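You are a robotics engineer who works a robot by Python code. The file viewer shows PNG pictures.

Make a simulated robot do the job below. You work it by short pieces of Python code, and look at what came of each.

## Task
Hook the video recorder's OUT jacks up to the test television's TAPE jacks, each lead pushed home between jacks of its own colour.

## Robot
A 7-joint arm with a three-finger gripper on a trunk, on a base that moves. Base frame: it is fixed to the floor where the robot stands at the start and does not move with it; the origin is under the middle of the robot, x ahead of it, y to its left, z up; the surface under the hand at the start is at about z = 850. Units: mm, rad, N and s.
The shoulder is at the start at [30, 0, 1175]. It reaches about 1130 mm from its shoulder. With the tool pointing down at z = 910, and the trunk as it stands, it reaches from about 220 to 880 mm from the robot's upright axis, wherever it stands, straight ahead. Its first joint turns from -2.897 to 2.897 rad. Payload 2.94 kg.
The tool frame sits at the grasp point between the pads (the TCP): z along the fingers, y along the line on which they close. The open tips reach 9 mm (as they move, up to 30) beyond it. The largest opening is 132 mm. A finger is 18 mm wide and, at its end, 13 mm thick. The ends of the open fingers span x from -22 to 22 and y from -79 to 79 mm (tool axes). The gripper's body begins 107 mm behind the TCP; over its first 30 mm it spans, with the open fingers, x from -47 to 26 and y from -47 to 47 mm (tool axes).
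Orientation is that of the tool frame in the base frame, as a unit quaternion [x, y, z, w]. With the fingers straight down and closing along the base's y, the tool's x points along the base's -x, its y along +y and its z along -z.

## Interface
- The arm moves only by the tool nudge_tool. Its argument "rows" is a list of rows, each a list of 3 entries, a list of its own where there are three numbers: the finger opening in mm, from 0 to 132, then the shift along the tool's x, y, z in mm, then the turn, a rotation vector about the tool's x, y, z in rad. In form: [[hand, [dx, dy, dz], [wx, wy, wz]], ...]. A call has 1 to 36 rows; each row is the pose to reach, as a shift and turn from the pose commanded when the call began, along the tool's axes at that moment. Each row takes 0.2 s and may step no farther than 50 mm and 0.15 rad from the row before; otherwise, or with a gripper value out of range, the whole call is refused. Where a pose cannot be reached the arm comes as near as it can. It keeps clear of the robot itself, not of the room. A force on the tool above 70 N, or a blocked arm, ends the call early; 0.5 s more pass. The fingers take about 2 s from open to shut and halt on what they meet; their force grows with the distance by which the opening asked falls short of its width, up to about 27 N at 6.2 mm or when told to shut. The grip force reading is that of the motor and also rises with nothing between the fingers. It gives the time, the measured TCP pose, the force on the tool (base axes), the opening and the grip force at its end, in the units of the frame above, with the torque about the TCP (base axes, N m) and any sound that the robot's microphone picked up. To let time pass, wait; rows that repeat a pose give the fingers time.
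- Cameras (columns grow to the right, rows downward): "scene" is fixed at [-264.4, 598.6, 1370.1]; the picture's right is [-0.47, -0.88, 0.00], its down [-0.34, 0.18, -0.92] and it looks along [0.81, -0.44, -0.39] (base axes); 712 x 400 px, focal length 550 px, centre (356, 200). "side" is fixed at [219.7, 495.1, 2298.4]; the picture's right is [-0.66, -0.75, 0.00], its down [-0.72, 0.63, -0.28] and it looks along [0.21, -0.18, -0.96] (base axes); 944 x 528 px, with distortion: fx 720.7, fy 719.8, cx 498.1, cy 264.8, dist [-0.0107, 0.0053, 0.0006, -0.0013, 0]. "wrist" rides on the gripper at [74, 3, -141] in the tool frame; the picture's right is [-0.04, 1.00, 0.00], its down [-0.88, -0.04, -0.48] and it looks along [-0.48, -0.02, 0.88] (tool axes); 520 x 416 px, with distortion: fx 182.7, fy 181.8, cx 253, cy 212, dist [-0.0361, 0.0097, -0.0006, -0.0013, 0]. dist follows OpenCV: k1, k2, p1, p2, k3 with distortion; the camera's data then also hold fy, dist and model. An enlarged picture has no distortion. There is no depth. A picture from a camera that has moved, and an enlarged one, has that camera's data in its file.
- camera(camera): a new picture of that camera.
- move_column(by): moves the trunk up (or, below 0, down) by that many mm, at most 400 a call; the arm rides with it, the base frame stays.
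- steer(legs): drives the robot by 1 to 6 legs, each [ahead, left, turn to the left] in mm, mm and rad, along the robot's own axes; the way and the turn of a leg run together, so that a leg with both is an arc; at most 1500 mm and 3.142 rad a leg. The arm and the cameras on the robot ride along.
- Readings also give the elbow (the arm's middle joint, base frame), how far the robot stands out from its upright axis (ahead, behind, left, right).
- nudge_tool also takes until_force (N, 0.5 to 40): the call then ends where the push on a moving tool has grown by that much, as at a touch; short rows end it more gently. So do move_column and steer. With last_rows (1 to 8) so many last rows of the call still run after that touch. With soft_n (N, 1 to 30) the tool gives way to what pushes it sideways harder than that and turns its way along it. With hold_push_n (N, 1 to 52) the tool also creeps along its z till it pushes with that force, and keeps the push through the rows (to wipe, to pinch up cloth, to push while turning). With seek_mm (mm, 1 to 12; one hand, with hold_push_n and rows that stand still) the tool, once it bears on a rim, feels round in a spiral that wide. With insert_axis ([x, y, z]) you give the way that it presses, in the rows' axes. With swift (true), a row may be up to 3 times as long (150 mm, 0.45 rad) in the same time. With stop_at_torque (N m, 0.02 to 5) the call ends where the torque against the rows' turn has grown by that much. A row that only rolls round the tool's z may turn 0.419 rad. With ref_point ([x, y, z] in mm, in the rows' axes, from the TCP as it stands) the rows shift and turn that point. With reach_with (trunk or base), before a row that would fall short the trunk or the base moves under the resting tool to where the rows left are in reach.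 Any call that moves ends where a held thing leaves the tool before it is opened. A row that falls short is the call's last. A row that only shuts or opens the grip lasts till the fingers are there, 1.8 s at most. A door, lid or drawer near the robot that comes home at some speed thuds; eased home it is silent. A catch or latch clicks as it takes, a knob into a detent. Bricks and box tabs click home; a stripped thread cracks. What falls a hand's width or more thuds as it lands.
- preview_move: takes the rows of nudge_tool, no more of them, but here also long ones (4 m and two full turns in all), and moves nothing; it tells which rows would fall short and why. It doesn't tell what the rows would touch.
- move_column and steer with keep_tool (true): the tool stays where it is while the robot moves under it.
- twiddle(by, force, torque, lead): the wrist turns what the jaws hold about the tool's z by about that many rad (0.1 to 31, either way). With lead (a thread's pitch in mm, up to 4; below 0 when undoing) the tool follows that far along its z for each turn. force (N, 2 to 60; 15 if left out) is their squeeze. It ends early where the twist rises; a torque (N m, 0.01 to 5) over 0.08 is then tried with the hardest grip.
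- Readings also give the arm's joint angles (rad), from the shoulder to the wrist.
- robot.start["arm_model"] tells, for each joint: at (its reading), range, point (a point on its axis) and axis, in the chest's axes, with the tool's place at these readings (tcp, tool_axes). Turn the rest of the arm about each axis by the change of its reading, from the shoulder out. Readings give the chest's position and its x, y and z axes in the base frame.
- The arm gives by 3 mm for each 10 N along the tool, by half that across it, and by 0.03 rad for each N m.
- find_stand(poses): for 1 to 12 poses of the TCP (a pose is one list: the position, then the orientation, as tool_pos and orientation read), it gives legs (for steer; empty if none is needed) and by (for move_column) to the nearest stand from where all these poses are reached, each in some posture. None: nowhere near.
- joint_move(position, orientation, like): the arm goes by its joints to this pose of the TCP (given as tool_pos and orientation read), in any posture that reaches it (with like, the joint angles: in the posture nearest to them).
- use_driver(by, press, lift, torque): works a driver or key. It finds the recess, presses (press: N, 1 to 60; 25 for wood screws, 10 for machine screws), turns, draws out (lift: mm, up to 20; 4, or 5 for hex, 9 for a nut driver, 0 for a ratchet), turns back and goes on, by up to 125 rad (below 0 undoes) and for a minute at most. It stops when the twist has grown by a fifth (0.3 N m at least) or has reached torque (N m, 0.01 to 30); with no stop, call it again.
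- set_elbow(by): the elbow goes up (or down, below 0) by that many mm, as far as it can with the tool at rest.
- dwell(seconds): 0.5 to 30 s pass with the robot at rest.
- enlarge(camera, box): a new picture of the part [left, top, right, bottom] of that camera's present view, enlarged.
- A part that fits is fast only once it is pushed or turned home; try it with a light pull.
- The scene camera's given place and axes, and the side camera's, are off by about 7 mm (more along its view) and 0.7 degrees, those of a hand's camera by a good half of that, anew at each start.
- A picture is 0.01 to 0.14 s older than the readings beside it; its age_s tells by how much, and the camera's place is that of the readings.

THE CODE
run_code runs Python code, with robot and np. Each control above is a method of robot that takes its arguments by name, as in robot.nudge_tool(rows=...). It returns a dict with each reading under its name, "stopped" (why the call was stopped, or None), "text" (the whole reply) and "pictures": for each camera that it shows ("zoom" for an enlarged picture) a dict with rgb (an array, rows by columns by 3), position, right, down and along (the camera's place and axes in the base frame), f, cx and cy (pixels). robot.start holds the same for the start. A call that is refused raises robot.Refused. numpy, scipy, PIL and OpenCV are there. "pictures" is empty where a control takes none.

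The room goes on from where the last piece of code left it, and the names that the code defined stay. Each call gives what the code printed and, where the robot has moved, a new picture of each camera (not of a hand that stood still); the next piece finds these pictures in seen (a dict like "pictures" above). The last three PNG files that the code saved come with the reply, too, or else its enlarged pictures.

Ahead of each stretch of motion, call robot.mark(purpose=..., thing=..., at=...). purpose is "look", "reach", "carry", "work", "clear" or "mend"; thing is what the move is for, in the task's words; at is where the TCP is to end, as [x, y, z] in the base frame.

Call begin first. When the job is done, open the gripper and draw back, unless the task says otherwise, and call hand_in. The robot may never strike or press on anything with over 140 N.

Request:
begin()

```text
The code runs in /workdir/runs/start0.
clock: 0.0
tool_pos: [539.1, -70.0, 1151.9]
orientation: [0.0, 1.0, 0.0, -0.001]
ft_force: [-0.6, 1.0, 0.3]
moment: [0.03, -0.01, 0.0]
gripper_width: 131.8
grasp_force: 0.1
joint angles: [0.138, 0.04, 0.335, 1.714, 0.0, 1.051, -0.138]
elbow: [158.2, -17.8, 1591.9]
trunk travel left (down, up): [-239.0, 301.0]
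robot x, y, heading: [-0.2, -0.3, 0.002]
stands out: [593.0, 270.0, 275.0, 270.0]
chest position: [4.2, -0.1, 1172.9]
chest axes: [[1.0, 0.0, -0.0038], [0.0, 1.0, -0.0005], [0.0038, 0.0005, 1.0]]
at 0 s; pictures: scene, wrist, side
```

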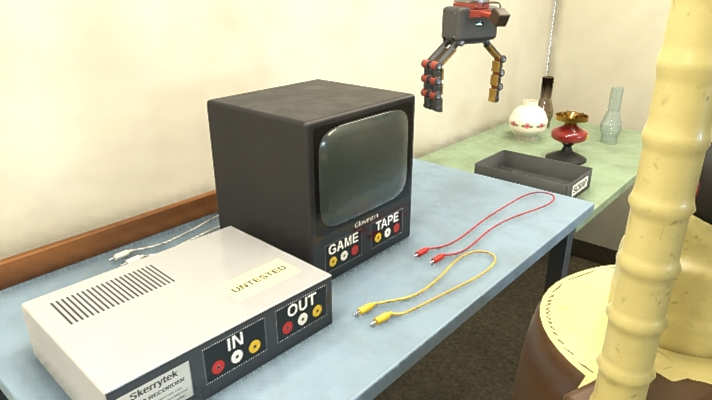

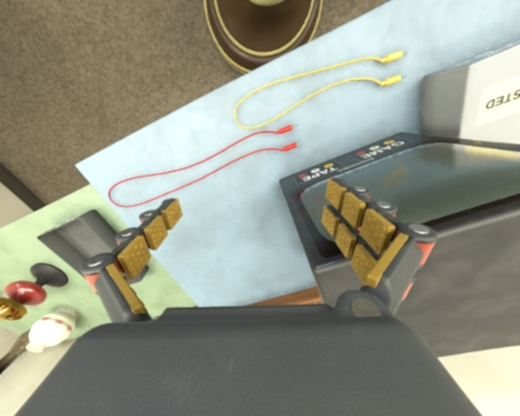

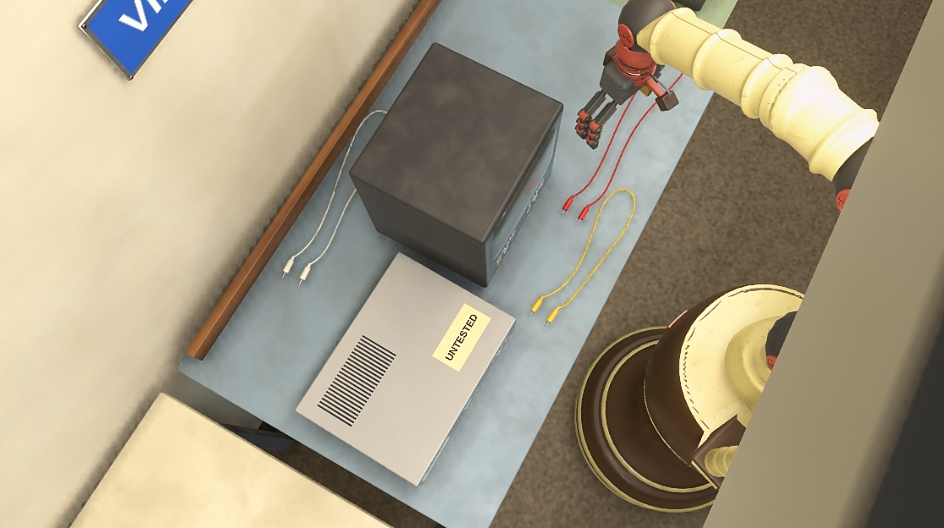

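```python
import numpy as np, cv2, json
from PIL import Image
print(robot.start.keys())
print(robot.start['text'])
print(robot.start['arm_model'])
for k,p in robot.start['pictures'].items():
    print(k,{a:b for a,b in p.items() if a!='rgb'})
r=robot.enlarge(camera='scene',box=[300,190,420,280])
print(r['text']); z=r['pictures']['zoom']; print({a:b for a,b in z.items() if a!='rgb'}, z['rgb'].shape)
z1=z
z2=robot.enlarge(camera='scene',box=[230,270,350,360])['pictures']['zoom']
z3=robot.enlarge(camera='scene',box=[340,230,470,340])['pictures']['zoom']
```

```text
dict_keys(['stopped', 'text', 'clock', 'tool_pos', 'orientation', 'ft_force', 'moment', 'gripper_width', 'grasp_force', 'joint angles', 'elbow', 'trunk travel left (down, up)', 'robot x, y, heading', 'stands out', 'chest position', 'chest axes', 'pictures', 'arm_model'])
clock: 0.0
tool_pos: [539.1, -70.0, 1151.9]
orientation: [0.0, 1.0, 0.0, -0.001]
ft_force: [-0.6, 1.0, 0.3]
moment: [0.03, -0.01, 0.0]
gripper_width: 131.8
grasp_force: 0.1
joint angles: [0.138, 0.04, 0.335, 1.714, 0.0, 1.051, -0.138]
elbow: [158.2, -17.8, 1591.9]
trunk travel left (down, up): [-239.0, 301.0]
robot x, y, heading: [-0.2, -0.3, 0.002]
stands out: [593.0, 270.0, 275.0, 270.0]
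chest position: [4.2, -0.1, 1172.9]
chest axes: [[1.0, 0.0, -0.0038], [0.0, 1.0, -0.0005], [0.0038, 0.0005, 1.0]]
{'at': [0.13753, 0.03962, 0.33528, 1.71374, 0.00035, 1.05016, -0.13788], 'range': [[-2.86234, 2.86234], [-1.46608, 2.05949], [-0.45379, 1.65806], [0.03491, 2.56563], [-2.86234, 2.86234], [-2.00713, 2.00713], [-3.00197, 3.00197]], 'point': [[26.2, -0.5, -176.8], [25.5, -0.6, 1.2], [33.4, -1.9, 224.6], [152.1, -18.5, 417.9], [286.3, -37.1, 389.1], [528.4, -70.5, 251.1], [528.9, -70.4, 181.1]], 'axis': [[0.0038, 0.0005, -1.0], [0.1371, 0.9906, 0.001], [0.1371, 0.9906, 0.001], [0.1371, 0.9906, 0.001], [0.8625, -0.1189, -0.4918], [0.1373, 0.9905, 0.0014], [0.0065, 0.0005, -1.0]], 'slides': [False, False, False, False, False, False, False], 'tcp': [530.2, -70.3, -16.9], 'tool_axes': [[-1.0, -0.0001, -0.0065], [-0.0001, 1.0, 0.0005], [0.0065, 0.0005, -1.0]]}
scene {'position': array([-264.4,  598.6, 1370.1]), 'right': array([-0.4735, -0.8808,  0.    ]), 'down': array([-0.3396,  0.1826, -0.9227]), 'along': array([ 0.8127, -0.4369, -0.3855]), 'f': 549.5, 'cx': 356.0, 'cy': 200.0, 'age_s': 0.134}
wrist {'position': array([ 464.7,  -67.7, 1292.9]), 'right': array([ 4.070e-02,  9.992e-01, -5.000e-04]), 'down': array([ 0.8786, -0.0356,  0.4762]), 'along': array([ 0.4758, -0.0198, -0.8793]), 'f': 182.7, 'cx': 253.0, 'cy': 212.0, 'fy': 181.8, 'dist': array([-0.0361,  0.0097, -0.0006, -0.0013,  0.    ]), 'model': 'radial', 'age_s': 0.136}
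side {'position': array([ 219.7,  495.1, 2298.4]), 'right': array([-0.6606, -0.7507,  0.    ]), 'down': array([-0.7213,  0.6347, -0.2771]), 'along': array([ 0.208 , -0.1831, -0.9608]), 'f': 720.7, 'cx': 498.1, 'cy': 264.8, 'fy': 719.8, 'dist': array([-0.0107,  0.0053,  0.0006, -0.0013,  0.    ]), 'model': 'radial', 'age_s': 0.131}
4.44 times; it has an f, cx and cy of its own
{'position': array([-264.4,  598.6, 1370.1]), 'right': array([-0.4735, -0.8808,  0.    ]), 'down': array([-0.3396,  0.1826, -0.9227]), 'along': array([ 0.8127, -0.4369, -0.3855]), 'f': 2442.2, 'cx': 338.2, 'cy': 44.4, 'age_s': 0.134} (400, 712, 3)
at 0 s; pictures: 002_zoom.png, 003_zoom.png, 004_zoom.png
```

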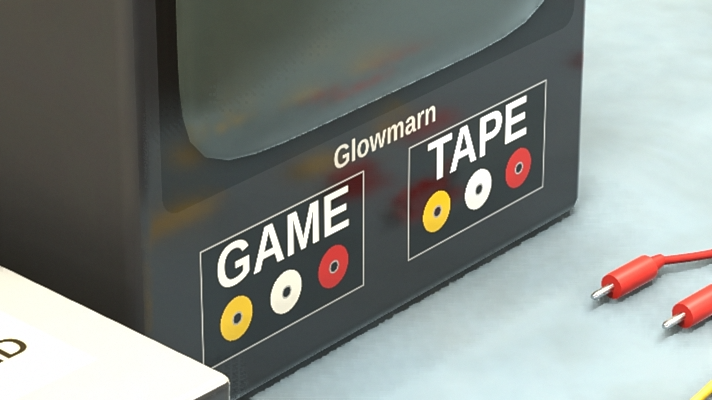

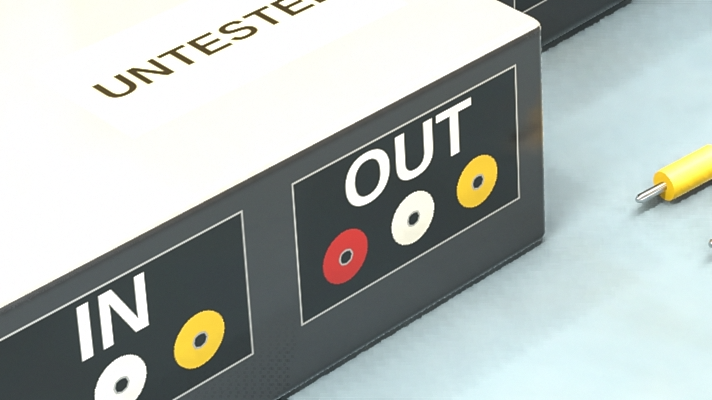

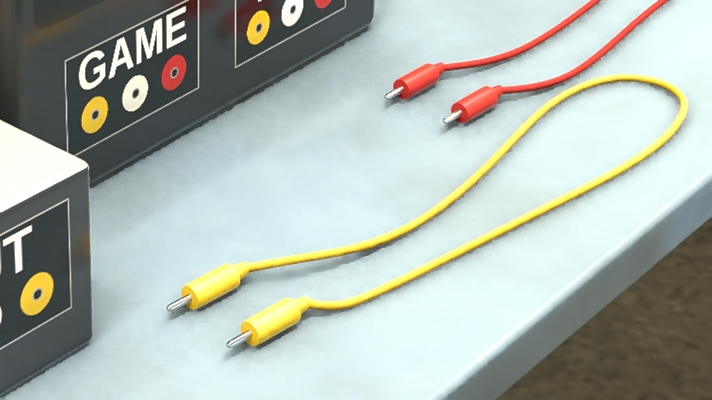

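```python
from scipy.spatial.transform import Rotation as Rot
from scipy.optimize import least_squares
def ray(p,uv):
    u,v=uv
    fy=p.get('fy',p['f'])
    if 'dist' in p:
        K=np.array([[p['f'],0,p['cx']],[0,fy,p['cy']],[0,0,1]])
        x,y=cv2.undistortPointsIter(np.array([[[u,v]]],float),K,np.array(p['dist'],float),None,None,(3,100,1e-9))[0,0]
    else:
        x,y=(u-p['cx'])/p['f'],(v-p['cy'])/fy
    d=x*np.array(p['right'])+y*np.array(p['down'])+np.array(p['along'])
    return np.array(p['position'],float),d/np.linalg.norm(d)
def onz(p,uv,z):
    o,d=ray(p,uv); return o+d*(z-o[2])/d[2]
def proj(p,X):
    X=np.atleast_2d(X)-np.array(p['position'])
    c=np.stack([X@p['right'],X@p['down'],X@p['along']],1)
    fy=p.get('fy',p['f'])
    K=np.array([[p['f'],0,p['cx']],[0,fy,p['cy']],[0,0,1]])
    uv,_=cv2.projectPoints(c,np.zeros(3),np.zeros(3),K,np.array(p.get('dist',np.zeros(5)),float))
    return uv[:,0].squeeze()
def tri(obs):
    A=np.zeros((3,3));b=np.zeros(3);rs=[]
    for p,uv in obs:
        o,d=ray(p,uv);M=np.eye(3)-np.outer(d,d);A+=M;b+=M@o;rs.append((o,M))
    X=np.linalg.solve(A,b)
    return X,[float(np.linalg.norm(M@(X-o))) for o,M in rs]
def zoom(cam,box): return robot.enlarge(camera=cam,box=list(box))['pictures']['zoom']
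np.set_printoptions(precision=3,suppress=True,linewidth=150)
S0=robot.start['pictures']
s1=zoom('side',[250,230,360,300])
s2=zoom('side',[500,275,600,335])
s3=zoom('side',[530,175,630,235])
```

```text
at 0 s; pictures: 005_zoom.png, 006_zoom.png, 007_zoom.png
```

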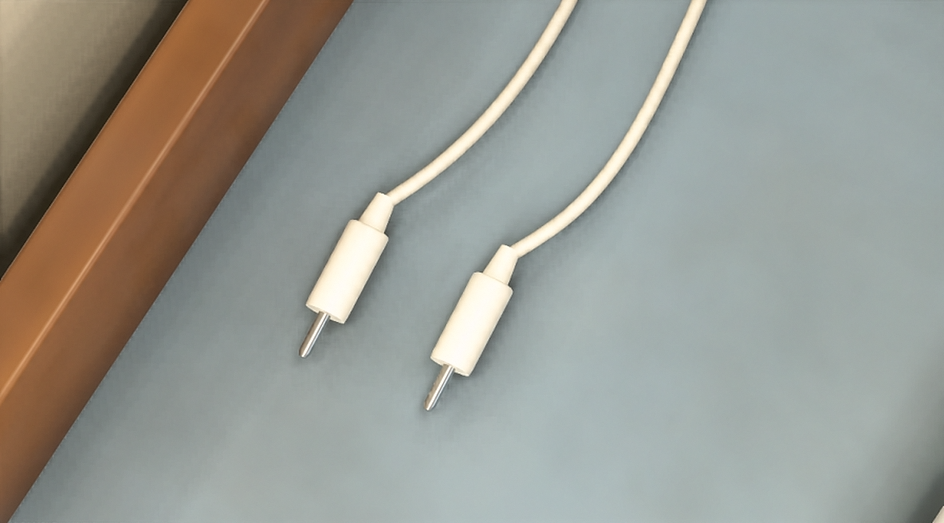

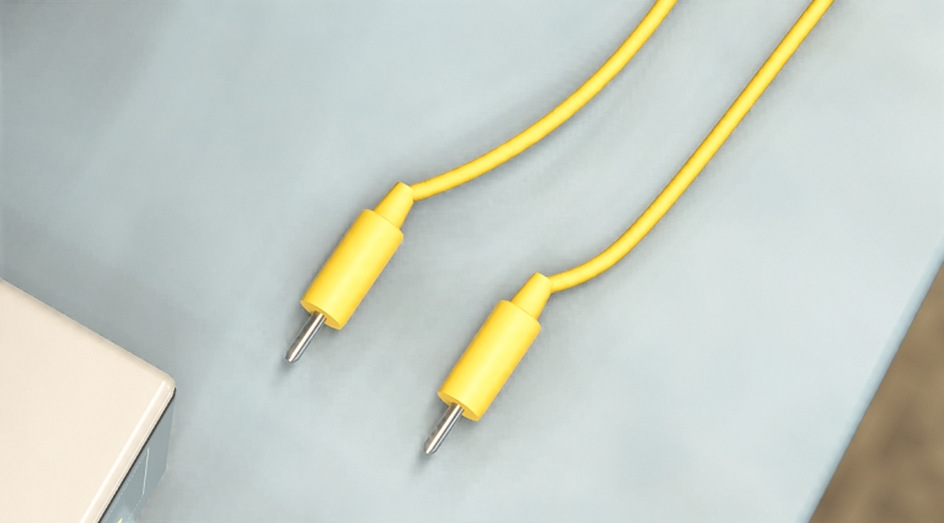

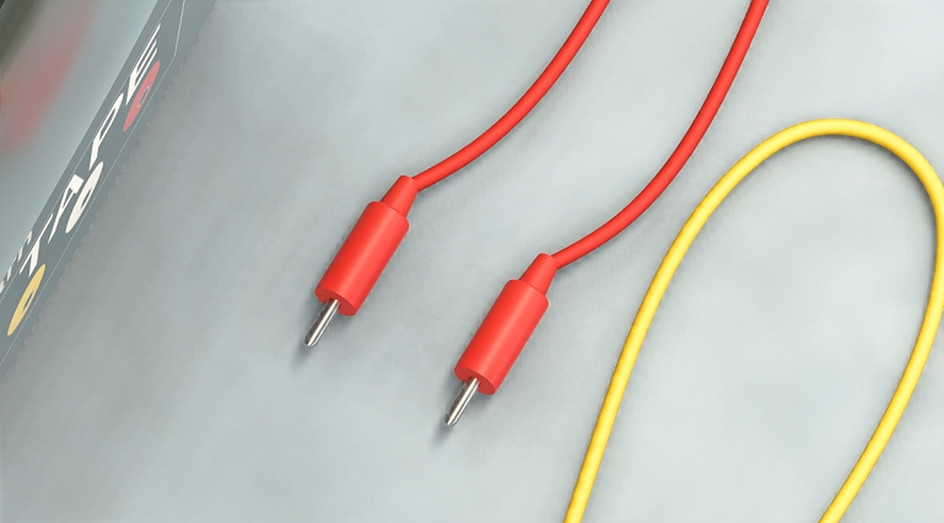

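```python
s4=zoom('side',[260,60,480,300])
s5=zoom('scene',[400,0,530,120])
s6=zoom('scene',[95,205,225,275])
```

```text
at 0 s; pictures: 008_zoom.png, 009_zoom.png, 010_zoom.png
```

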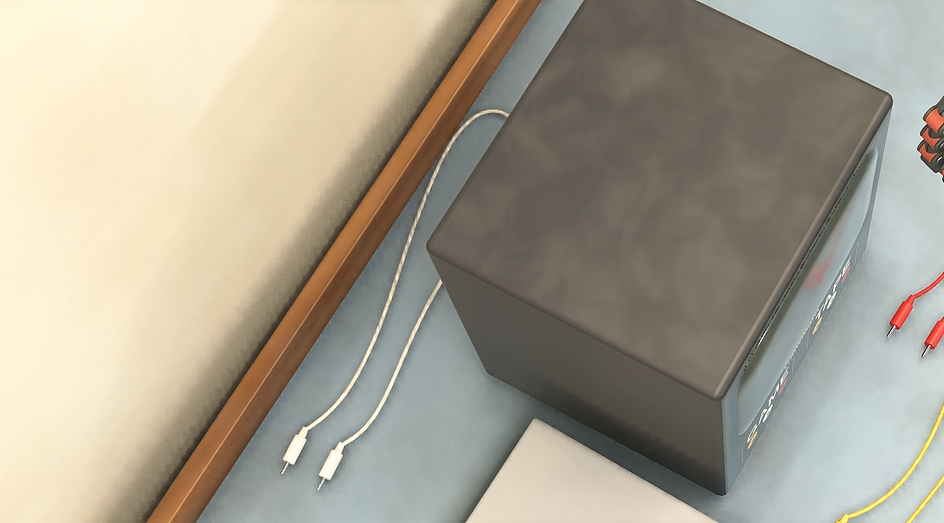

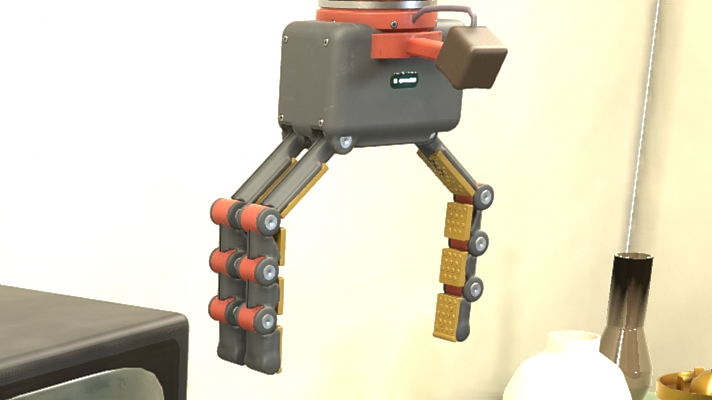

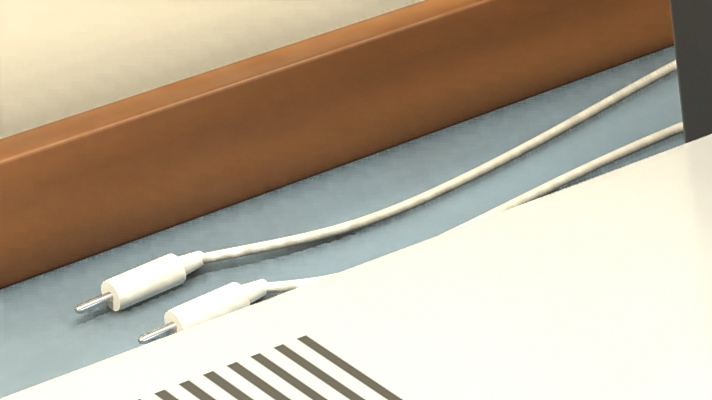

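```python
w1=zoom('wrist',[345,30,432,100])
w2=zoom('wrist',[260,115,347,185])
w3=zoom('wrist',[345,105,432,175])
for w in (w1,w2,w3): print({a:b for a,b in w.items() if a!='rgb'})
# tips
print('Y1',tri([(s2,(290,360)),(z3,(168,309))]))
print('Y2',tri([(s2,(428,453)),(z3,(228,346))]))
print('R1',tri([(s3,(308,345)),(z3,(386,97))]))
print('R2',tri([(s3,(449,425)),(z3,(444,122))]))
print('W1',tri([(s1,(302,356)),(s6,(76,310))]))
print('W2',tri([(s1,(428,410)),(s6,(140,340))]))
```

```text
{'position': array([ 464.7,  -67.7, 1292.9]), 'right': array([ 0.041,  0.999, -0.001]), 'down': array([ 0.879, -0.036,  0.476]), 'along': array([ 0.476, -0.02 , -0.879]), 'f': 1025.2, 'cx': -525.6, 'cy': 1061.2, 'age_s': 0.136}
{'position': array([ 464.7,  -67.7, 1292.9]), 'right': array([ 0.041,  0.999, -0.001]), 'down': array([ 0.879, -0.036,  0.476]), 'along': array([ 0.476, -0.02 , -0.879]), 'f': 1058.3, 'cx': -38.1, 'cy': 574.4, 'age_s': 0.136}
{'position': array([ 464.7,  -67.7, 1292.9]), 'right': array([ 0.041,  0.999, -0.001]), 'down': array([ 0.879, -0.036,  0.476]), 'along': array([ 0.476, -0.02 , -0.879]), 'f': 1027.5, 'cx': -523.5, 'cy': 626.5, 'age_s': 0.136}
Y1 (array([408.833, 242.654, 846.713]), [0.830805728940436, 0.8308057289402931])
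Y2 (array([370.7  , 233.242, 847.421]), [0.961173577371003, 0.9611735773711108])
R1 (array([528.957,  43.106, 846.501]), [0.11589173585489589, 0.1158917358547909])
R2 (array([490.815,  31.491, 846.748]), [0.2540085765366571, 0.25400857653657144])
W1 (array([813.261, 575.599, 839.8  ]), [0.3276792404443658, 0.3276792404439756])
W2 (array([776.877, 558.206, 840.832]), [0.12383035615925622, 0.1238303561591842])
at 0 s; pictures: 011_zoom.png, 012_zoom.png, 013_zoom.png
```

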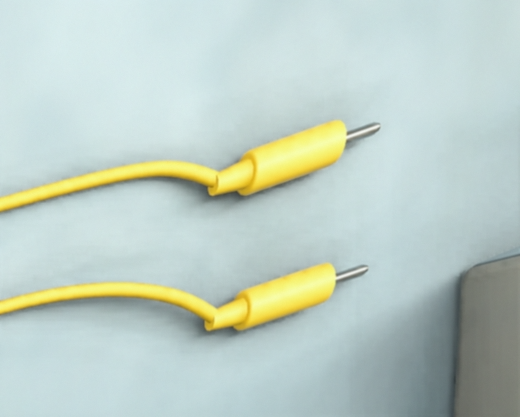

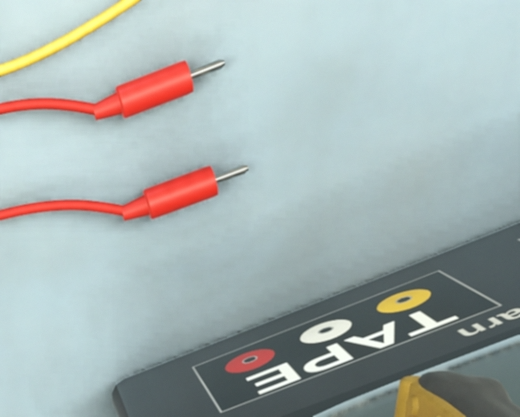

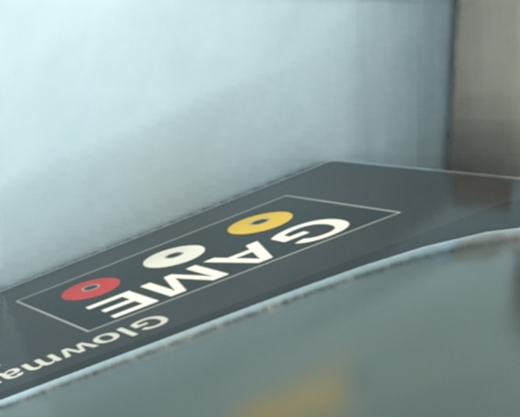

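```python
sc,sd,wr=S0['scene'],S0['side'],S0['wrist']
print('wrist on z=855: Y1',onz(w1,(368,268),855),'Y2',onz(w1,(381,126),855),'R1',onz(w2,(248,168),855),'R2',onz(w2,(225,63),855))
print('side on z=855: Y1',onz(s2,(290,360),855),'Y2',onz(s2,(428,453),855),'R1',onz(s3,(308,345),855),'R2',onz(s3,(449,425),855))
print('scene on z=855: Y1',onz(z3,(168,309),855),'Y2',onz(z3,(228,346),855),'R1',onz(z3,(386,97),855),'R2',onz(z3,(444,122),855))
for n,a,b,c in [('TY',(436,211),(404,300),(28,300)),('TW',(478,189),(326,331),(86,198)),('TR',(518,168),(250,360),(143,97))]:
    print(n,tri([(z1,a),(w2,b)]),tri([(z1,a),(s3,c)]))
for n,a,b in [('GY',(236,318),(260,223)),('GW',(285,291),(175,256)),('GR',(333,266),(91,287))]:
    print(n,tri([(z1,a),(w3,b)]))
print('TV top FL',tri([(sc,(309,123)),(sd,(485,242))]))
print('TV top FR',tri([(sc,(414,94)),(sd,(563,103))]))
print('TV top BL',tri([(sc,(207,101)),(sd,(350,173))]))
print('TV top BR',tri([(sc,(318,80)),(sd,(434,42))]))
print('VCR top FR',tri([(sc,(331,275)),(sd,(517,319))]))
print('VCR top BR',tri([(sc,(232,225)),(sd,(399,252))]))
print('VCR top BL',tri([(sc,(22,304)),(sd,(296,410))]))
print('VCR top FL',tri([(sc,(103,398)),(sd,(416,485))]))
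print('table front',onz(sd,(490,525),845),onz(sd,(712,95),845),'back',onz(sd,(203,360),845),onz(sd,(440,2),845))
# plug dims
for nm,p,pts in [('Y1',s2,[(290,360),(319,316),(384,222),(405,187)]),('Y2',s2,[(428,453),(457,407),(521,313),(543,277)]),('R1',s3,[(308,345),(335,301),(390,211),(409,179)]),('R2',s3,[(449,425),(474,380),(529,290),(548,256)]),('W1',s1,[(302,356),(324,314),(369,228),(385,196)]),('W2',s1,[(428,410),(449,367),(493,280),(509,248)])]:
    P=np.array([onz(p,q,850) for q in pts]); d=P[0]-P[3]
    print(nm,np.linalg.norm(P-P[0],axis=1),np.degrees(np.arctan2(d[1],d[0])))
print(np.linalg.norm(onz(s2,(300,303),850)-onz(s2,(339,330),850)))
```

```text
wrist on z=855: Y1 [405.585 240.57  855.   ] Y2 [368.173 230.961 855.   ] R1 [526.289  41.123 855.   ] R2 [488.915  29.314 855.   ]
side on z=855: Y1 [408.073 244.862 855.   ] Y2 [370.302 235.49  855.   ] R1 [527.094  45.648 855.   ] R2 [489.153  33.9   855.   ]
scene on z=855: Y1 [397.957 247.487 855.   ] Y2 [361.226 237.61  855.   ] R1 [516.107  52.24  855.   ] R2 [478.972  40.69  855.   ]
TY (array([573.178,  98.813, 882.586]), [0.09344307072590105, 0.09344307072590273]) (array([574.645,  97.333, 881.732]), [0.6093792386053222, 0.6093792386053423])
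TW (array([584.238,  70.29 , 882.128]), [0.03993131379000293, 0.03993131379029357]) (array([584.903,  69.205, 881.703]), [0.6130253786125247, 0.6130253786124347])
TR (array([595.084,  41.835, 881.561]), [0.24899867498866748, 0.2489986749887194]) (array([595.286,  41.179, 881.553]), [0.6770436958685608, 0.6770436958683776])
GY (array([526.262, 221.411, 884.148]), [0.6452104164475807, 0.6452104164475626])
GW (array([536.98 , 193.307, 884.118]), [0.42216392231780875, 0.4221639223180602])
GR (array([547.408, 164.829, 883.671]), [0.1468183228620535, 0.1468183228619208])
TV top FL (array([ 512.597,  265.514, 1149.117]), [0.7941012244304139, 0.7941012244303747])
TV top FR (array([ 618.279,   -6.404, 1149.074]), [2.323289315150425, 2.3232893151503444])
TV top BL (array([ 763.077,  359.984, 1145.257]), [1.7979054689673524, 1.7979054689672542])
TV top BR (array([ 867.608,   84.117, 1143.669]), [2.351050407221668, 2.351050407221796])
VCR top FR (array([409.609, 279.9  , 932.511]), [0.5011641533504352, 0.5011641533503689])
VCR top BR (array([665.364, 363.456, 930.602]), [1.1747141137607204, 1.1747141137608148])
VCR top BL (array([553.59 , 704.061, 927.986]), [0.4491937186830942, 0.4491937186832128])
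VCR top FL (array([301.878, 621.101, 922.629]), [1.0421010161525452, 1.0421010161522295])
table front [157.253 570.163 845.   ] [ 515.114 -408.777  845.   ] back [777.949 798.479 845.   ] [1107.625 -104.869  845.   ]
Y1 [ 0.    12.675 40.325 50.257] 105.07616922563246
Y2 [ 0.    13.026 40.426 50.653] 105.16890123829258
R1 [ 0.    13.427 41.037 50.84 ] 107.81110343503553
R2 [ 0.    13.358 40.858 51.086] 108.3632559384004
W1 [ 0.    13.215 40.456 50.576] 115.96787407085014
W2 [ 0.    13.329 40.643 50.735] 116.46784269971047
11.201973374415752
at 0 s; pictures: none, as the robot has not moved
```

```python
g1=zoom('scene',[412,48,522,116])
g2=zoom('wrist',[305,165,445,295])
g3=zoom('wrist',[75,185,200,295])
```

```text
at 0 s; pictures: 014_zoom.png, 015_zoom.png, 016_zoom.png
```

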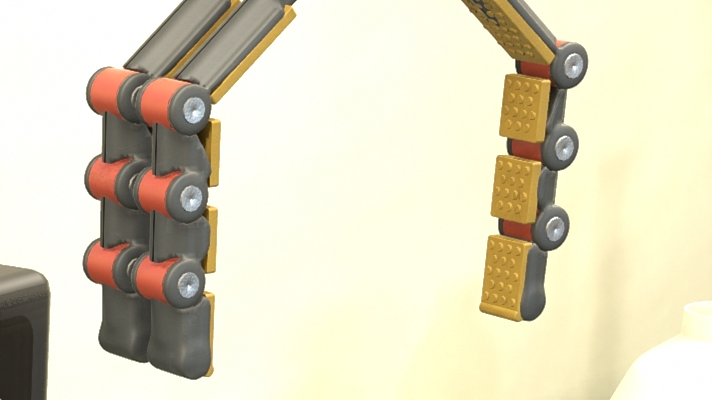

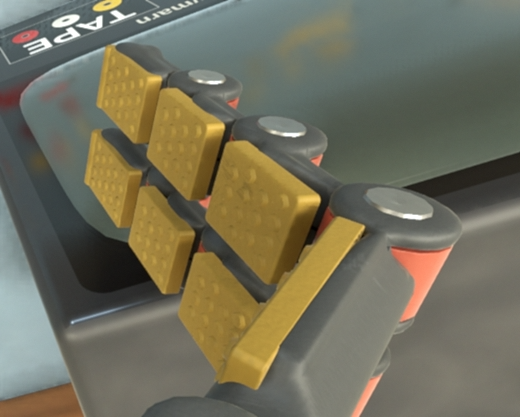

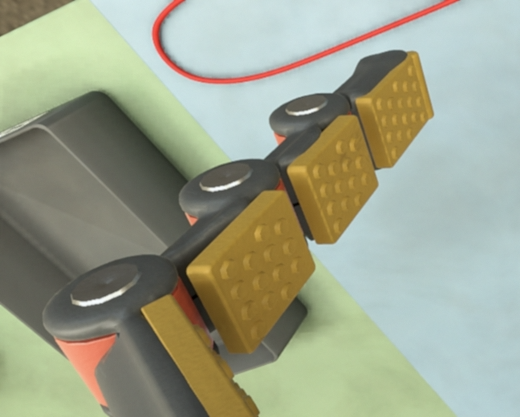

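```python
g4=zoom('side',[460,90,620,295])
g5=zoom('side',[560,70,680,158])
g6=zoom('scene',[290,85,430,280])
```

```text
at 0 s; pictures: 017_zoom.png, 018_zoom.png, 019_zoom.png
```

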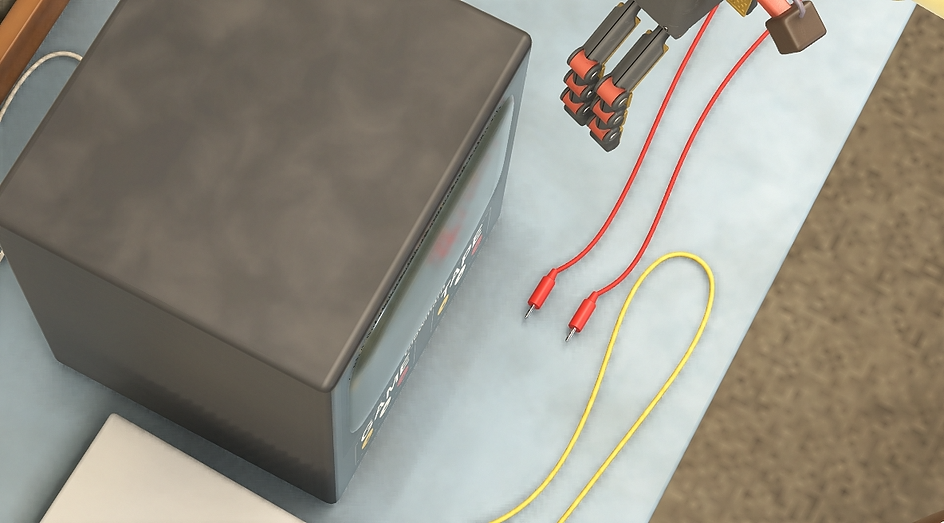

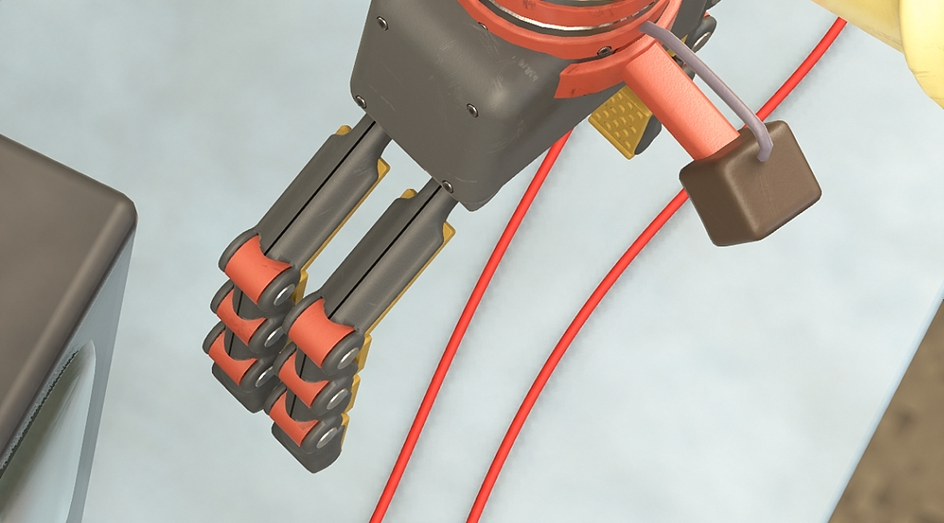

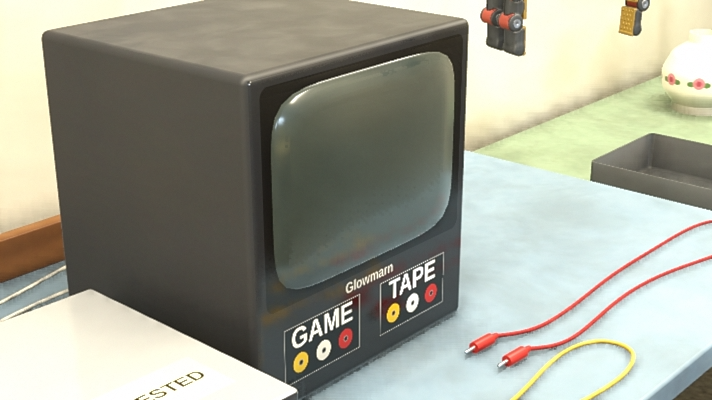

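```python
def pose(r): return np.array(r['tool_pos'],float),Rot.from_quat(r['orientation']).as_matrix()
p0,R0=pose(robot.start)
def onplane(p,uv,P,n):
    o,d=ray(p,uv); return o+d*((P-o)@n)/(d@n)
T=lambda X:R0.T@(X-p0)
print('cam in tool',T(wr['position']),R0.T@wr['right'],R0.T@wr['down'],R0.T@wr['along'])
for q in [(108,46),(97,106),(152,78),(139,140),(93,131),(85,181),(128,171),(119,227)]:
    print(q,T(onplane(g2,q,p0+R0[:,1]*65.9,R0[:,1])))
for q in [(415,53),(433,116),(372,101),(393,166)]:
    print(q,T(onplane(g3,q,p0-R0[:,1]*65.9,R0[:,1])))
for a,b in [((190,288),(206,77)),((192,198),(281,126)),((195,109),(398,203))]:
    X,e=tri([(g1,a),(g2,b)]);print(T(X),e)
for a,b in [((554,232),(306,104)),((563,148),(225,178)),((573,66),(104,286))]:
    X,e=tri([(g1,a),(g3,b)]);print(T(X),e)
for a,b in [((327,437),(206,77)),((338,398),(281,126)),((348,358),(398,203))]:
    X,e=tri([(g5,a),(g2,b)]);print(T(X),e)
```

```text
cam in tool [  74.682    2.3   -140.851] [-0.041  0.999  0.   ] [-0.878 -0.036 -0.478] [-0.478 -0.02   0.878]
(108, 46) [22.479 65.9   10.87 ]
(97, 106) [ 3.867 65.9   11.648]
(152, 78) [ 23.716  65.9   -16.673]
(139, 140) [  7.303  65.9   -16.665]
(93, 131) [-4.363 65.9   11.578]
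(85, 181) [-22.027  65.9    11.426]
(128, 171) [ -3.016  65.9   -14.371]
(119, 227) [-20.003  65.9   -15.715]
(415, 53) [ 11.863 -65.9     3.467]
(433, 116) [ -5.704 -65.9     4.266]
(372, 101) [ 12.021 -65.9   -20.509]
(393, 166) [ -4.201 -65.9   -20.102]
[ 21.249  81.732 -11.59 ] [0.13304329700632114, 0.13304329700635825]
[ 21.146  82.843 -38.573] [0.10938798642774095, 0.10938798642772526]
[ 21.036  84.049 -65.232] [0.5840691365051741, 0.5840691365050048]
[  4.368 -82.293 -10.921] [4.45551570698267, 4.455515706982833]
[  3.979 -83.136 -38.263] [4.668567198178073, 4.668567198178093]
[  3.371 -84.694 -64.671] [4.975856418656817, 4.975856418656796]
[ 22.291  79.803 -14.559] [0.2730015595711164, 0.27300155957114575]
[ 22.519  80.557 -41.35 ] [0.15909609835648864, 0.15909609835656618]
[ 22.526  81.686 -68.073] [0.04329658643870196, 0.04329658643874176]
at 0 s; pictures: none, as the robot has not moved
```

```python
def camname(p):
    q=np.array(p['position'])
    if np.linalg.norm(q-sc['position'])<1: return 'scene'
    if np.linalg.norm(q-sd['position'])<1: return 'side'
    return 'wrist'
CAL={k:np.zeros(6) for k in ('scene','side','wrist')}
def camR(p):
    M=np.stack([p['right'],p['down'],p['along']],1); U,_,Vt=np.linalg.svd(M); return U@Vt
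def C(p,cal=None):
    d=(cal or CAL)[camname(p)]
    R=camR(p); q=dict(p); q['position']=np.array(p['position'])+R@d[:3]
    R2=R@Rot.from_rotvec(d[3:]).as_matrix()
    q['right'],q['down'],q['along']=R2[:,0],R2[:,1],R2[:,2]
    return q
def normxy(p,uv):
    o,d=ray(p,uv); c=np.linalg.solve(np.stack([p['right'],p['down'],p['along']],1),d); return c[:2]/c[2]
OBS=[]
def add(name,p,uv,sig=1.5):
    OBS.append(dict(name=name,cam=camname(p),o=np.array(p['position'],float),R=camR(p),xy=normxy(p,uv),sig=sig/p['f'],p=p,uv=uv))
for n,l in {'Y1t':[(s2,(290,360)),(z3,(168,309)),(w1,(368,268))],'Y2t':[(s2,(428,453)),(z3,(228,346)),(w1,(381,126))],
 'R1t':[(s3,(308,345)),(z3,(386,97)),(w2,(248,168)),(z1,(592,297))],'R2t':[(s3,(449,425)),(z3,(444,122)),(w2,(225,63)),(z1,(664,326))],
 'W1t':[(s1,(302,356)),(s6,(76,310))],'W2t':[(s1,(428,410)),(s6,(140,340))],
 'TY':[(z1,(436,211)),(w2,(404,300)),(s3,(28,300))],'TW':[(z1,(478,189)),(w2,(326,331)),(s3,(86,198))],'TR':[(z1,(518,168)),(w2,(250,360)),(s3,(143,97))],
 'GY':[(z1,(236,318)),(w3,(260,223))],'GW':[(z1,(285,291)),(w3,(175,256))],'GR':[(z1,(333,266)),(w3,(91,287))],
 'Ja0':[(g1,(190,288)),(g2,(206,77)),(g5,(327,437))],'Ja1':[(g1,(192,198)),(g2,(281,126)),(g5,(338,398))],'Ja2':[(g1,(195,109)),(g2,(398,203)),(g5,(348,358))],
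 'Jb0':[(g1,(554,232)),(g3,(306,104))],'Jb1':[(g1,(563,148)),(g3,(225,178))],'Jb2':[(g1,(573,66)),(g3,(104,286))]}.items():
    for p,uv in l: add(n,p,uv)
def extra(P,cal):
    r=[]
    zt=np.mean([P[k][2] for k in ('Y1t','Y2t','R1t','R2t','W1t','W2t')])
    r+=[(P[k][2]-zt)/0.3 for k in ('Y1t','Y2t','R1t','R2t','W1t','W2t')]
    zj=np.mean([P[k][2] for k in ('TY','TW','TR','GY','GW','GR')])
    r+=[(P[k][2]-zj)/0.1 for k in ('TY','TW','TR','GY','GW','GR')]
    for i in range(3):
        a=R0.T@(P['Ja%d'%i]-p0); b=R0.T@(P['Jb%d'%i]-p0)
        r+=[(a[0]-22.5)/0.8,(a[0]-b[0]-13)/0.4,(a[1]+b[1])/0.7,(a[2]-b[2])/0.4]
    for q in [(108,46),(97,106),(93,131),(85,181)]:
        r.append(((R0.T@(onplane(C(g2,cal),q,p0+R0[:,1]*65.9,R0[:,1])-p0))[2]-8.5)/1.0)
    for q in [(415,53),(433,116)]:
        r.append(((R0.T@(onplane(C(g3,cal),q,p0-R0[:,1]*65.9,R0[:,1])-p0))[2]-8.5)/1.0)
    return r
EXTRA=[extra]
PTS={}
def BA(verbose=True):
    global CAL,PTS
    names=sorted(set(o['name'] for o in OBS))
    x0=[CAL['scene'],CAL['side'],CAL['wrist']]
    for n in names:
        x0.append(PTS[n] if n in PTS else tri([(C(o['p']),o['uv']) for o in OBS if o['name']==n])[0])
    x0=np.concatenate(x0)
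    def un(x): return {'scene':x[:6],'side':x[6:12],'wrist':x[12:18]},{n:x[18+3*i:21+3*i] for i,n in enumerate(names)}
    def f(x,det=False):
        cal,P=un(x); r=[]
        dR={k:Rot.from_rotvec(v[3:]).as_matrix() for k,v in cal.items()}
        out=[]
        for o in OBS:
            c=dR[o['cam']].T@(o['R'].T@(P[o['name']]-o['o'])-cal[o['cam']][:3])
            e=(c[:2]/c[2]-o['xy'])
            s=o['sig'] if o['cam']!='wrist' else np.sqrt(o['sig']**2+(0.25/c[2])**2)
            r+=list(e/s); out.append((o['name'],o['cam'],e*c[2]))
        if det: return out
        for k,(a,b) in {'scene':(6,.009),'side':(6,.009),'wrist':(3,.005)}.items():
            r+=list(cal[k][:3]/np.array([a,a,1.6*a]))+list(cal[k][3:]/b)
        for ex in EXTRA: r+=ex(P,cal)
        return np.array(r)
    s=least_squares(f,x0,x_scale='jac',loss='soft_l1',f_scale=2)
    CAL,PTS=un(s.x)
    print('cost',s.cost,len(s.fun))
    for k,v in CAL.items(): print(k,v[:3],np.degrees(v[3:]))
    if verbose:
        for n in names: print(n,PTS[n],' | '.join('%s %.1f %.1f'%(c[:2],e[0],e[1]) for m,c,e in f(s.x,True) if m==n))
BA()
for n in PTS:
    if n[0]=='J': print(n,T(PTS[n]))
for q in [(108,46),(97,106),(152,78),(139,140),(93,131),(85,181),(128,171),(119,227)]:
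    print(q,T(onplane(C(g2),q,p0+R0[:,1]*65.9,R0[:,1])))
for q in [(415,53),(433,116),(372,101),(393,166)]:
    print(q,T(onplane(C(g3),q,p0-R0[:,1]*65.9,R0[:,1])))
```

```text
cost 6.67285949480262 144
scene [-1.521  0.176 -1.167] [0.43  0.252 0.369]
side [ 1.929 -1.498  0.803] [ 0.04   0.029 -0.115]
wrist [2.503 1.755 1.993] [ 0.161 -0.232  0.078]
GR [548.119 161.243 890.566] sc 0.2 0.2 | wr 0.2 0.2
GW [538.168 189.531 890.567] sc 0.1 0.2 | wr 0.1 0.1
GY [527.818 217.392 890.558] sc 0.1 -0.1 | wr 0.2 0.1
Ja0 [ 516.701    8.149 1170.489] sc -0.3 -0.3 | wr -0.3 -0.1 | si -0.1 0.2
Ja1 [ 516.603    8.685 1197.081] sc 0.1 0.1 | wr 0.1 0.2 | si -0.0 -0.1
Ja2 [ 516.624    9.39  1222.925] sc 0.0 0.4 | wr 0.1 0.2 | si 0.1 -0.1
Jb0 [ 529.769 -148.314 1170.41 ] sc 0.2 -0.2 | wr 0.2 -0.1
Jb1 [ 529.699 -148.637 1197.134] sc 0.1 0.0 | wr 0.0 -0.0
Jb2 [ 529.688 -149.376 1222.964] sc -0.0 0.0 | wr -0.0 -0.1
R1t [527.712  41.726 854.697] si 0.1 0.0 | sc -0.3 0.1 | wr -0.1 -0.1 | sc -0.1 -0.2
R2t [489.964  29.93  854.704] si -0.1 -0.1 | sc -0.1 -0.3 | wr -0.2 -0.6 | sc -0.2 0.1
TR [593.238  39.788 890.561] sc 0.0 -0.1 | wr 0.1 -0.1 | si 0.0 -0.0
TW [582.972  67.704 890.565] sc 0.1 -0.0 | wr -0.1 -0.1 | si -0.1 -0.0
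TY [572.655  95.713 890.566] sc 0.3 0.0 | wr -0.1 0.2 | si -0.1 0.1
W1t [806.529 571.157 854.701] si 0.0 0.0 | sc -0.0 -0.1
W2t [771.035 554.048 854.766] si 0.0 -0.1 | sc -0.1 0.2
Y1t [408.166 240.883 854.744] si 0.1 0.1 | sc -0.2 -0.2 | wr -0.1 0.2
Y2t [370.555 231.417 854.716] si -0.0 -0.0 | sc -0.3 -0.1 | wr -0.1 -0.2
Ja0 [ 22.436  78.149 -18.544]
Ja1 [ 22.587  78.685 -45.135]
Ja2 [ 22.618  79.39  -70.98 ]
Jb0 [  9.368 -78.314 -18.492]
Jb1 [  9.492 -78.637 -45.215]
Jb2 [  9.554 -79.376 -71.045]
(108, 46) [21.621 65.9    7.752]
(97, 106) [ 3.479 65.9    8.702]
(152, 78) [ 22.808  65.9   -19.16 ]
(139, 140) [  6.833  65.9   -19.008]
(93, 131) [-4.554 65.9    8.717]
(85, 181) [-21.816  65.9     8.749]
(128, 171) [ -3.226  65.9   -16.677]
(119, 227) [-19.802  65.9   -17.839]
(415, 53) [  8.278 -65.9     8.154]
(433, 116) [ -9.678 -65.9     8.903]
(372, 101) [  8.305 -65.9   -16.329]
(393, 166) [ -8.296 -65.9   -15.955]
at 0 s; pictures: none, as the robot has not moved
```

```python
ZP=854.7
PL={}
for nm,lst in {'Y1':[(s2,[(290,360),(319,316),(384,222),(405,187)]),(w1,[(368,268),(333,279),(240,313),(208,323)])],
 'Y2':[(s2,[(428,453),(457,407),(521,313),(543,277)]),(w1,[(381,126),(343,139),(246,175),(212,186)])],
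 'R1':[(s3,[(308,345),(335,301),(390,211),(409,179)]),(w2,[(248,168),(215,180),(147,205),(123,214)])],
 'R2':[(s3,[(449,425),(474,380),(529,290),(548,256)]),(w2,[(225,63),(190,76),(120,102),(96,111)])],
 'W1':[(s1,[(302,356),(324,314),(369,228),(385,196)])],'W2':[(s1,[(428,410),(449,367),(493,280),(509,248)])]}.items():
    for p,pts in lst:
        P=np.array([onz(C(p),q,ZP) for q in pts]); d=P[0]-P[3]
        print(nm,P[0],np.linalg.norm(P-P[0],axis=1),np.degrees(np.arctan2(d[1],d[0])))
ZJ=890.56
for n,uv in [('OR',(345,257)),('OW',(413,218)),('OY',(477,181)),('IY',(200,339))]:
    print(n,onz(C(z2),uv,ZJ))
v1=zoom('side',[470,305,540,400])

def Rtool(yaw,tilt=0.,roll=0.):
    # -x of the tool points along yaw (deg); tilt leans the hand back from it; roll about that direction
    B=np.diag([-1.,1,-1])
    return (Rot.from_euler('z',yaw,degrees=True)*Rot.from_euler('x',roll,degrees=True)*Rot.from_euler('y',-tilt,degrees=True)).as_matrix()@B
def dirv(yaw): return np.array([np.cos(np.radians(yaw)),np.sin(np.radians(yaw)),0])
UP=np.array([0,0,1.])
last=robot.start
def cur(): return pose(last)
from scipy.interpolate import PchipInterpolator
def plan(wps,hand,vmax=42,wmax=0.135,nmin=3):
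    p,R=cur()
    Ps=[p]+[np.array(w[0],float) for w in wps]
    Rs=[R]
    for w in wps: Rs.append(Rs[-1] if w[1] is None else w[1])
    rv=[Rot.from_matrix(R.T@Q).as_rotvec() for Q in Rs]
    s=[0]
    for i in range(1,len(Ps)):
        s.append(s[-1]+max(np.linalg.norm(Ps[i]-Ps[i-1])/vmax,Rot.from_matrix(Rs[i-1].T@Rs[i]).magnitude()/wmax,1e-3))
    f=PchipInterpolator(s,np.hstack([np.array(Ps),np.array(rv)]))
    n=max(nmin,int(s[-1]))
    while True:
        k=np.arange(n)+0.5; ramp=min(3.,n/2)
        v=np.minimum(1,np.minimum(k,n-k)/ramp); t=np.concatenate([[0],np.cumsum(v)/v.sum()])*s[-1]
        X=f(np.minimum(t,s[-1])); Q=Rot.from_rotvec(X[:,3:])
        if np.linalg.norm(np.diff(X[:,:3],axis=0),axis=1).max()<=min(49,vmax*1.15) and (Q[:-1].inv()*Q[1:]).magnitude().max()<=min(.148,wmax*1.1): break
        n+=1
    return [[float(hand(i/n) if callable(hand) else hand),(R.T@(x[:3]-p)).tolist(),x[3:].tolist()] for i,x in enumerate(X[1:],1)]
def show(r):
    print({k:r[k] for k in r if k not in('pictures','text','chest axes','stands out','chest position','trunk travel left (down, up)','robot x, y, heading')})
def nudge(rows,**kw):
    global last
    last=robot.nudge_tool(rows=rows,**kw); show(last); return last
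a=dirv(105.2); G=PTS['Y2t']-36.5*a; G[2]=915
rows=plan([(G+[22,-60,95],Rtool(85)),(G,Rtool(105.2))],26)
print(len(rows),G); print(robot.preview_move(rows=rows)['text'])
```

```text
Y1 [408.313 240.86  854.7  ] [ 0.    12.637 40.203 50.105] 105.18439893740235
Y1 [408.04  240.989 854.7  ] [ 0.    11.134 41.109 51.616] 104.77324160588074
Y2 [370.555 231.415 854.7  ] [ 0.    12.987 40.305 50.501] 105.27529543395437
Y2 [370.68  231.618 854.7  ] [ 0.    11.46  41.169 51.78 ] 104.44063971784888
R1 [527.759  41.754 854.7  ] [ 0.    13.391 40.927 50.704] 107.92092412473394
R1 [527.787  41.822 854.7  ] [ 0.    13.08  40.492 50.328] 107.44604363037533
R2 [489.831  29.928 854.7  ] [ 0.    13.322 40.748 50.95 ] 108.47100756614888
R2 [490.478  30.19  854.7  ] [ 0.    13.311 40.366 49.786] 106.75461085285237
W1 [806.557 571.168 854.7  ] [ 0.    13.169 40.316 50.401] 116.09410145067764
W2 [771.007 554.143 854.7  ] [ 0.    13.283 40.504 50.561] 116.59220973377278
OR [378.965 366.172 890.56 ]
OW [388.581 337.526 890.56 ]
OY [398.253 309.13  890.56 ]
IY [360.528 422.572 890.56 ]
16 [380.125 196.194 915.   ]
every row is in reach
at 0 s; pictures: scene, wrist, side, 020_zoom.png
```

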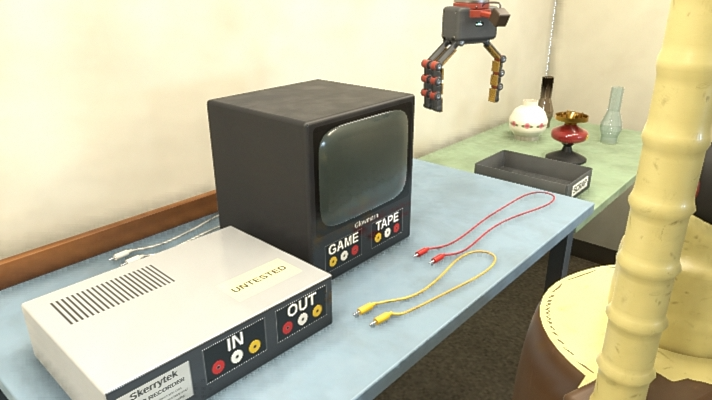

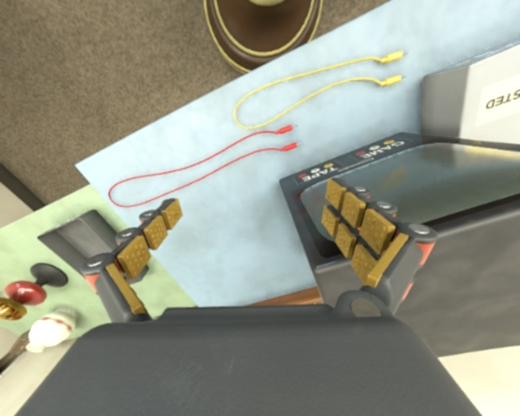

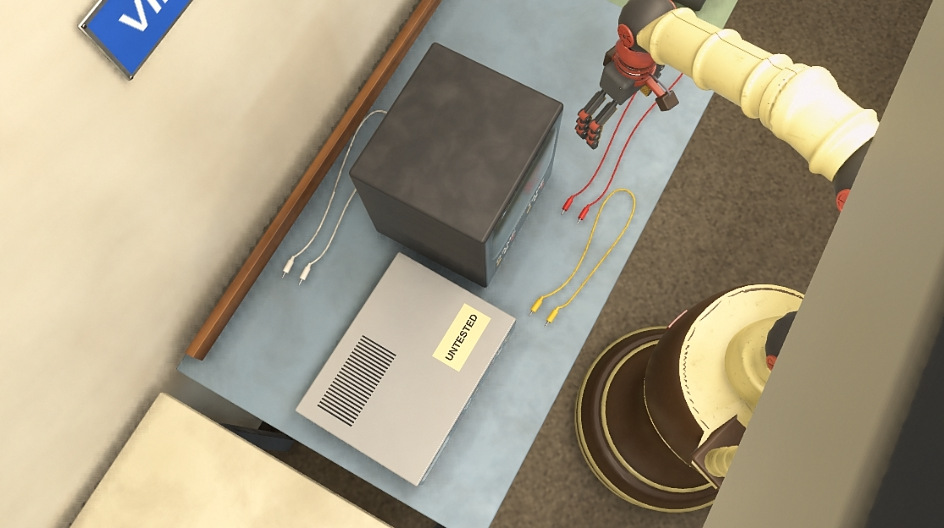

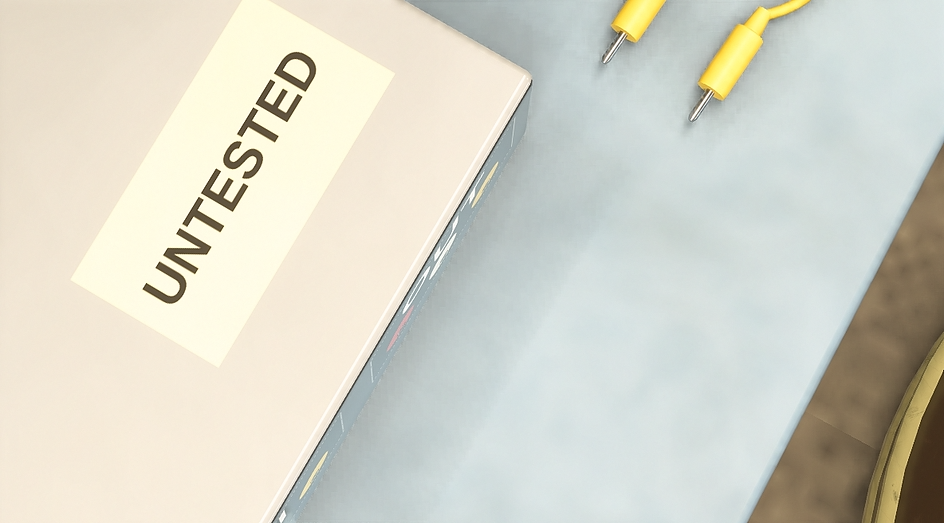

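```python
for n,a_,b_ in [('OR',(345,257),(400,328)),('OY',(477,181),(485,185)),('IY',(200,339),(314,476))]:
    print(n,tri([(C(z2),a_),(C(v1),b_)])); add(n,z2,a_); add(n,v1,b_,2)
robot.mark(purpose='reach',thing='yellow lead, first plug',at=[380,196,880])
r=nudge(rows)
```

```text
OR (array([379.756, 366.004, 889.991]), [0.112981580970991, 0.1129815809710275])
OY (array([398.274, 309.284, 890.572]), [0.15004639827984273, 0.15004639827987878])
IY (array([360.314, 422.919, 890.773]), [0.27554839357090366, 0.2755483935708048])
{'stopped': None, 'clock': 4.3, 'tool_pos': [378.8, 194.2, 916.2], 'orientation': [0.794, -0.608, 0.0, 0.002], 'ft_force': [-0.1, 1.0, 0.8], 'moment': [0.0, 0.01, -0.01], 'gripper_width': 25.7, 'grasp_force': 0.0, 'joint angles': [-0.51, 0.035, 0.663, 2.005, -0.002, 0.436, -1.323], 'elbow': [192.3, 88.9, 1540.3], "joints allow a turn about the tool's z of": [4.189, -1.571]}
at 4 s; pictures: scene, wrist, side
```

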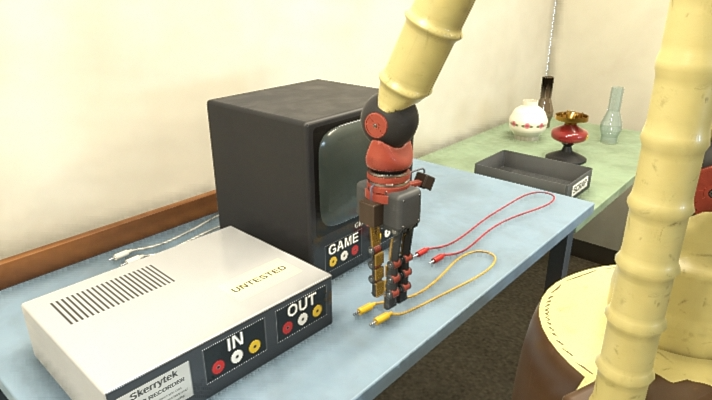

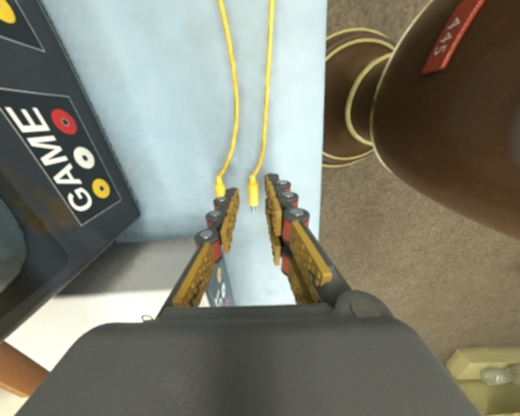

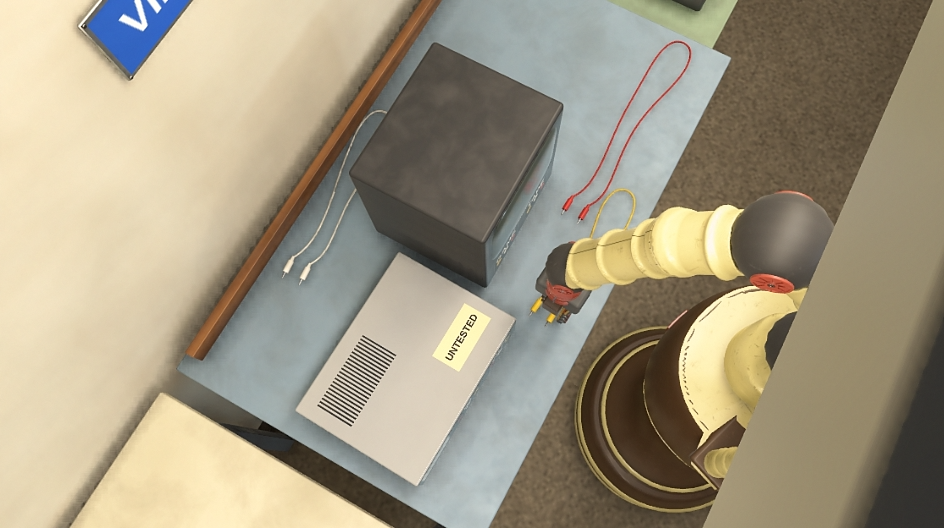

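```python
p1,R1=cur()
h1=zoom('scene',[330,262,448,330])
h2=zoom('wrist',[210,160,297,230])
h3=zoom('scene',[330,168,448,236])
```

```text
at 4 s; pictures: 025_zoom.png, 026_zoom.png, 027_zoom.png
```

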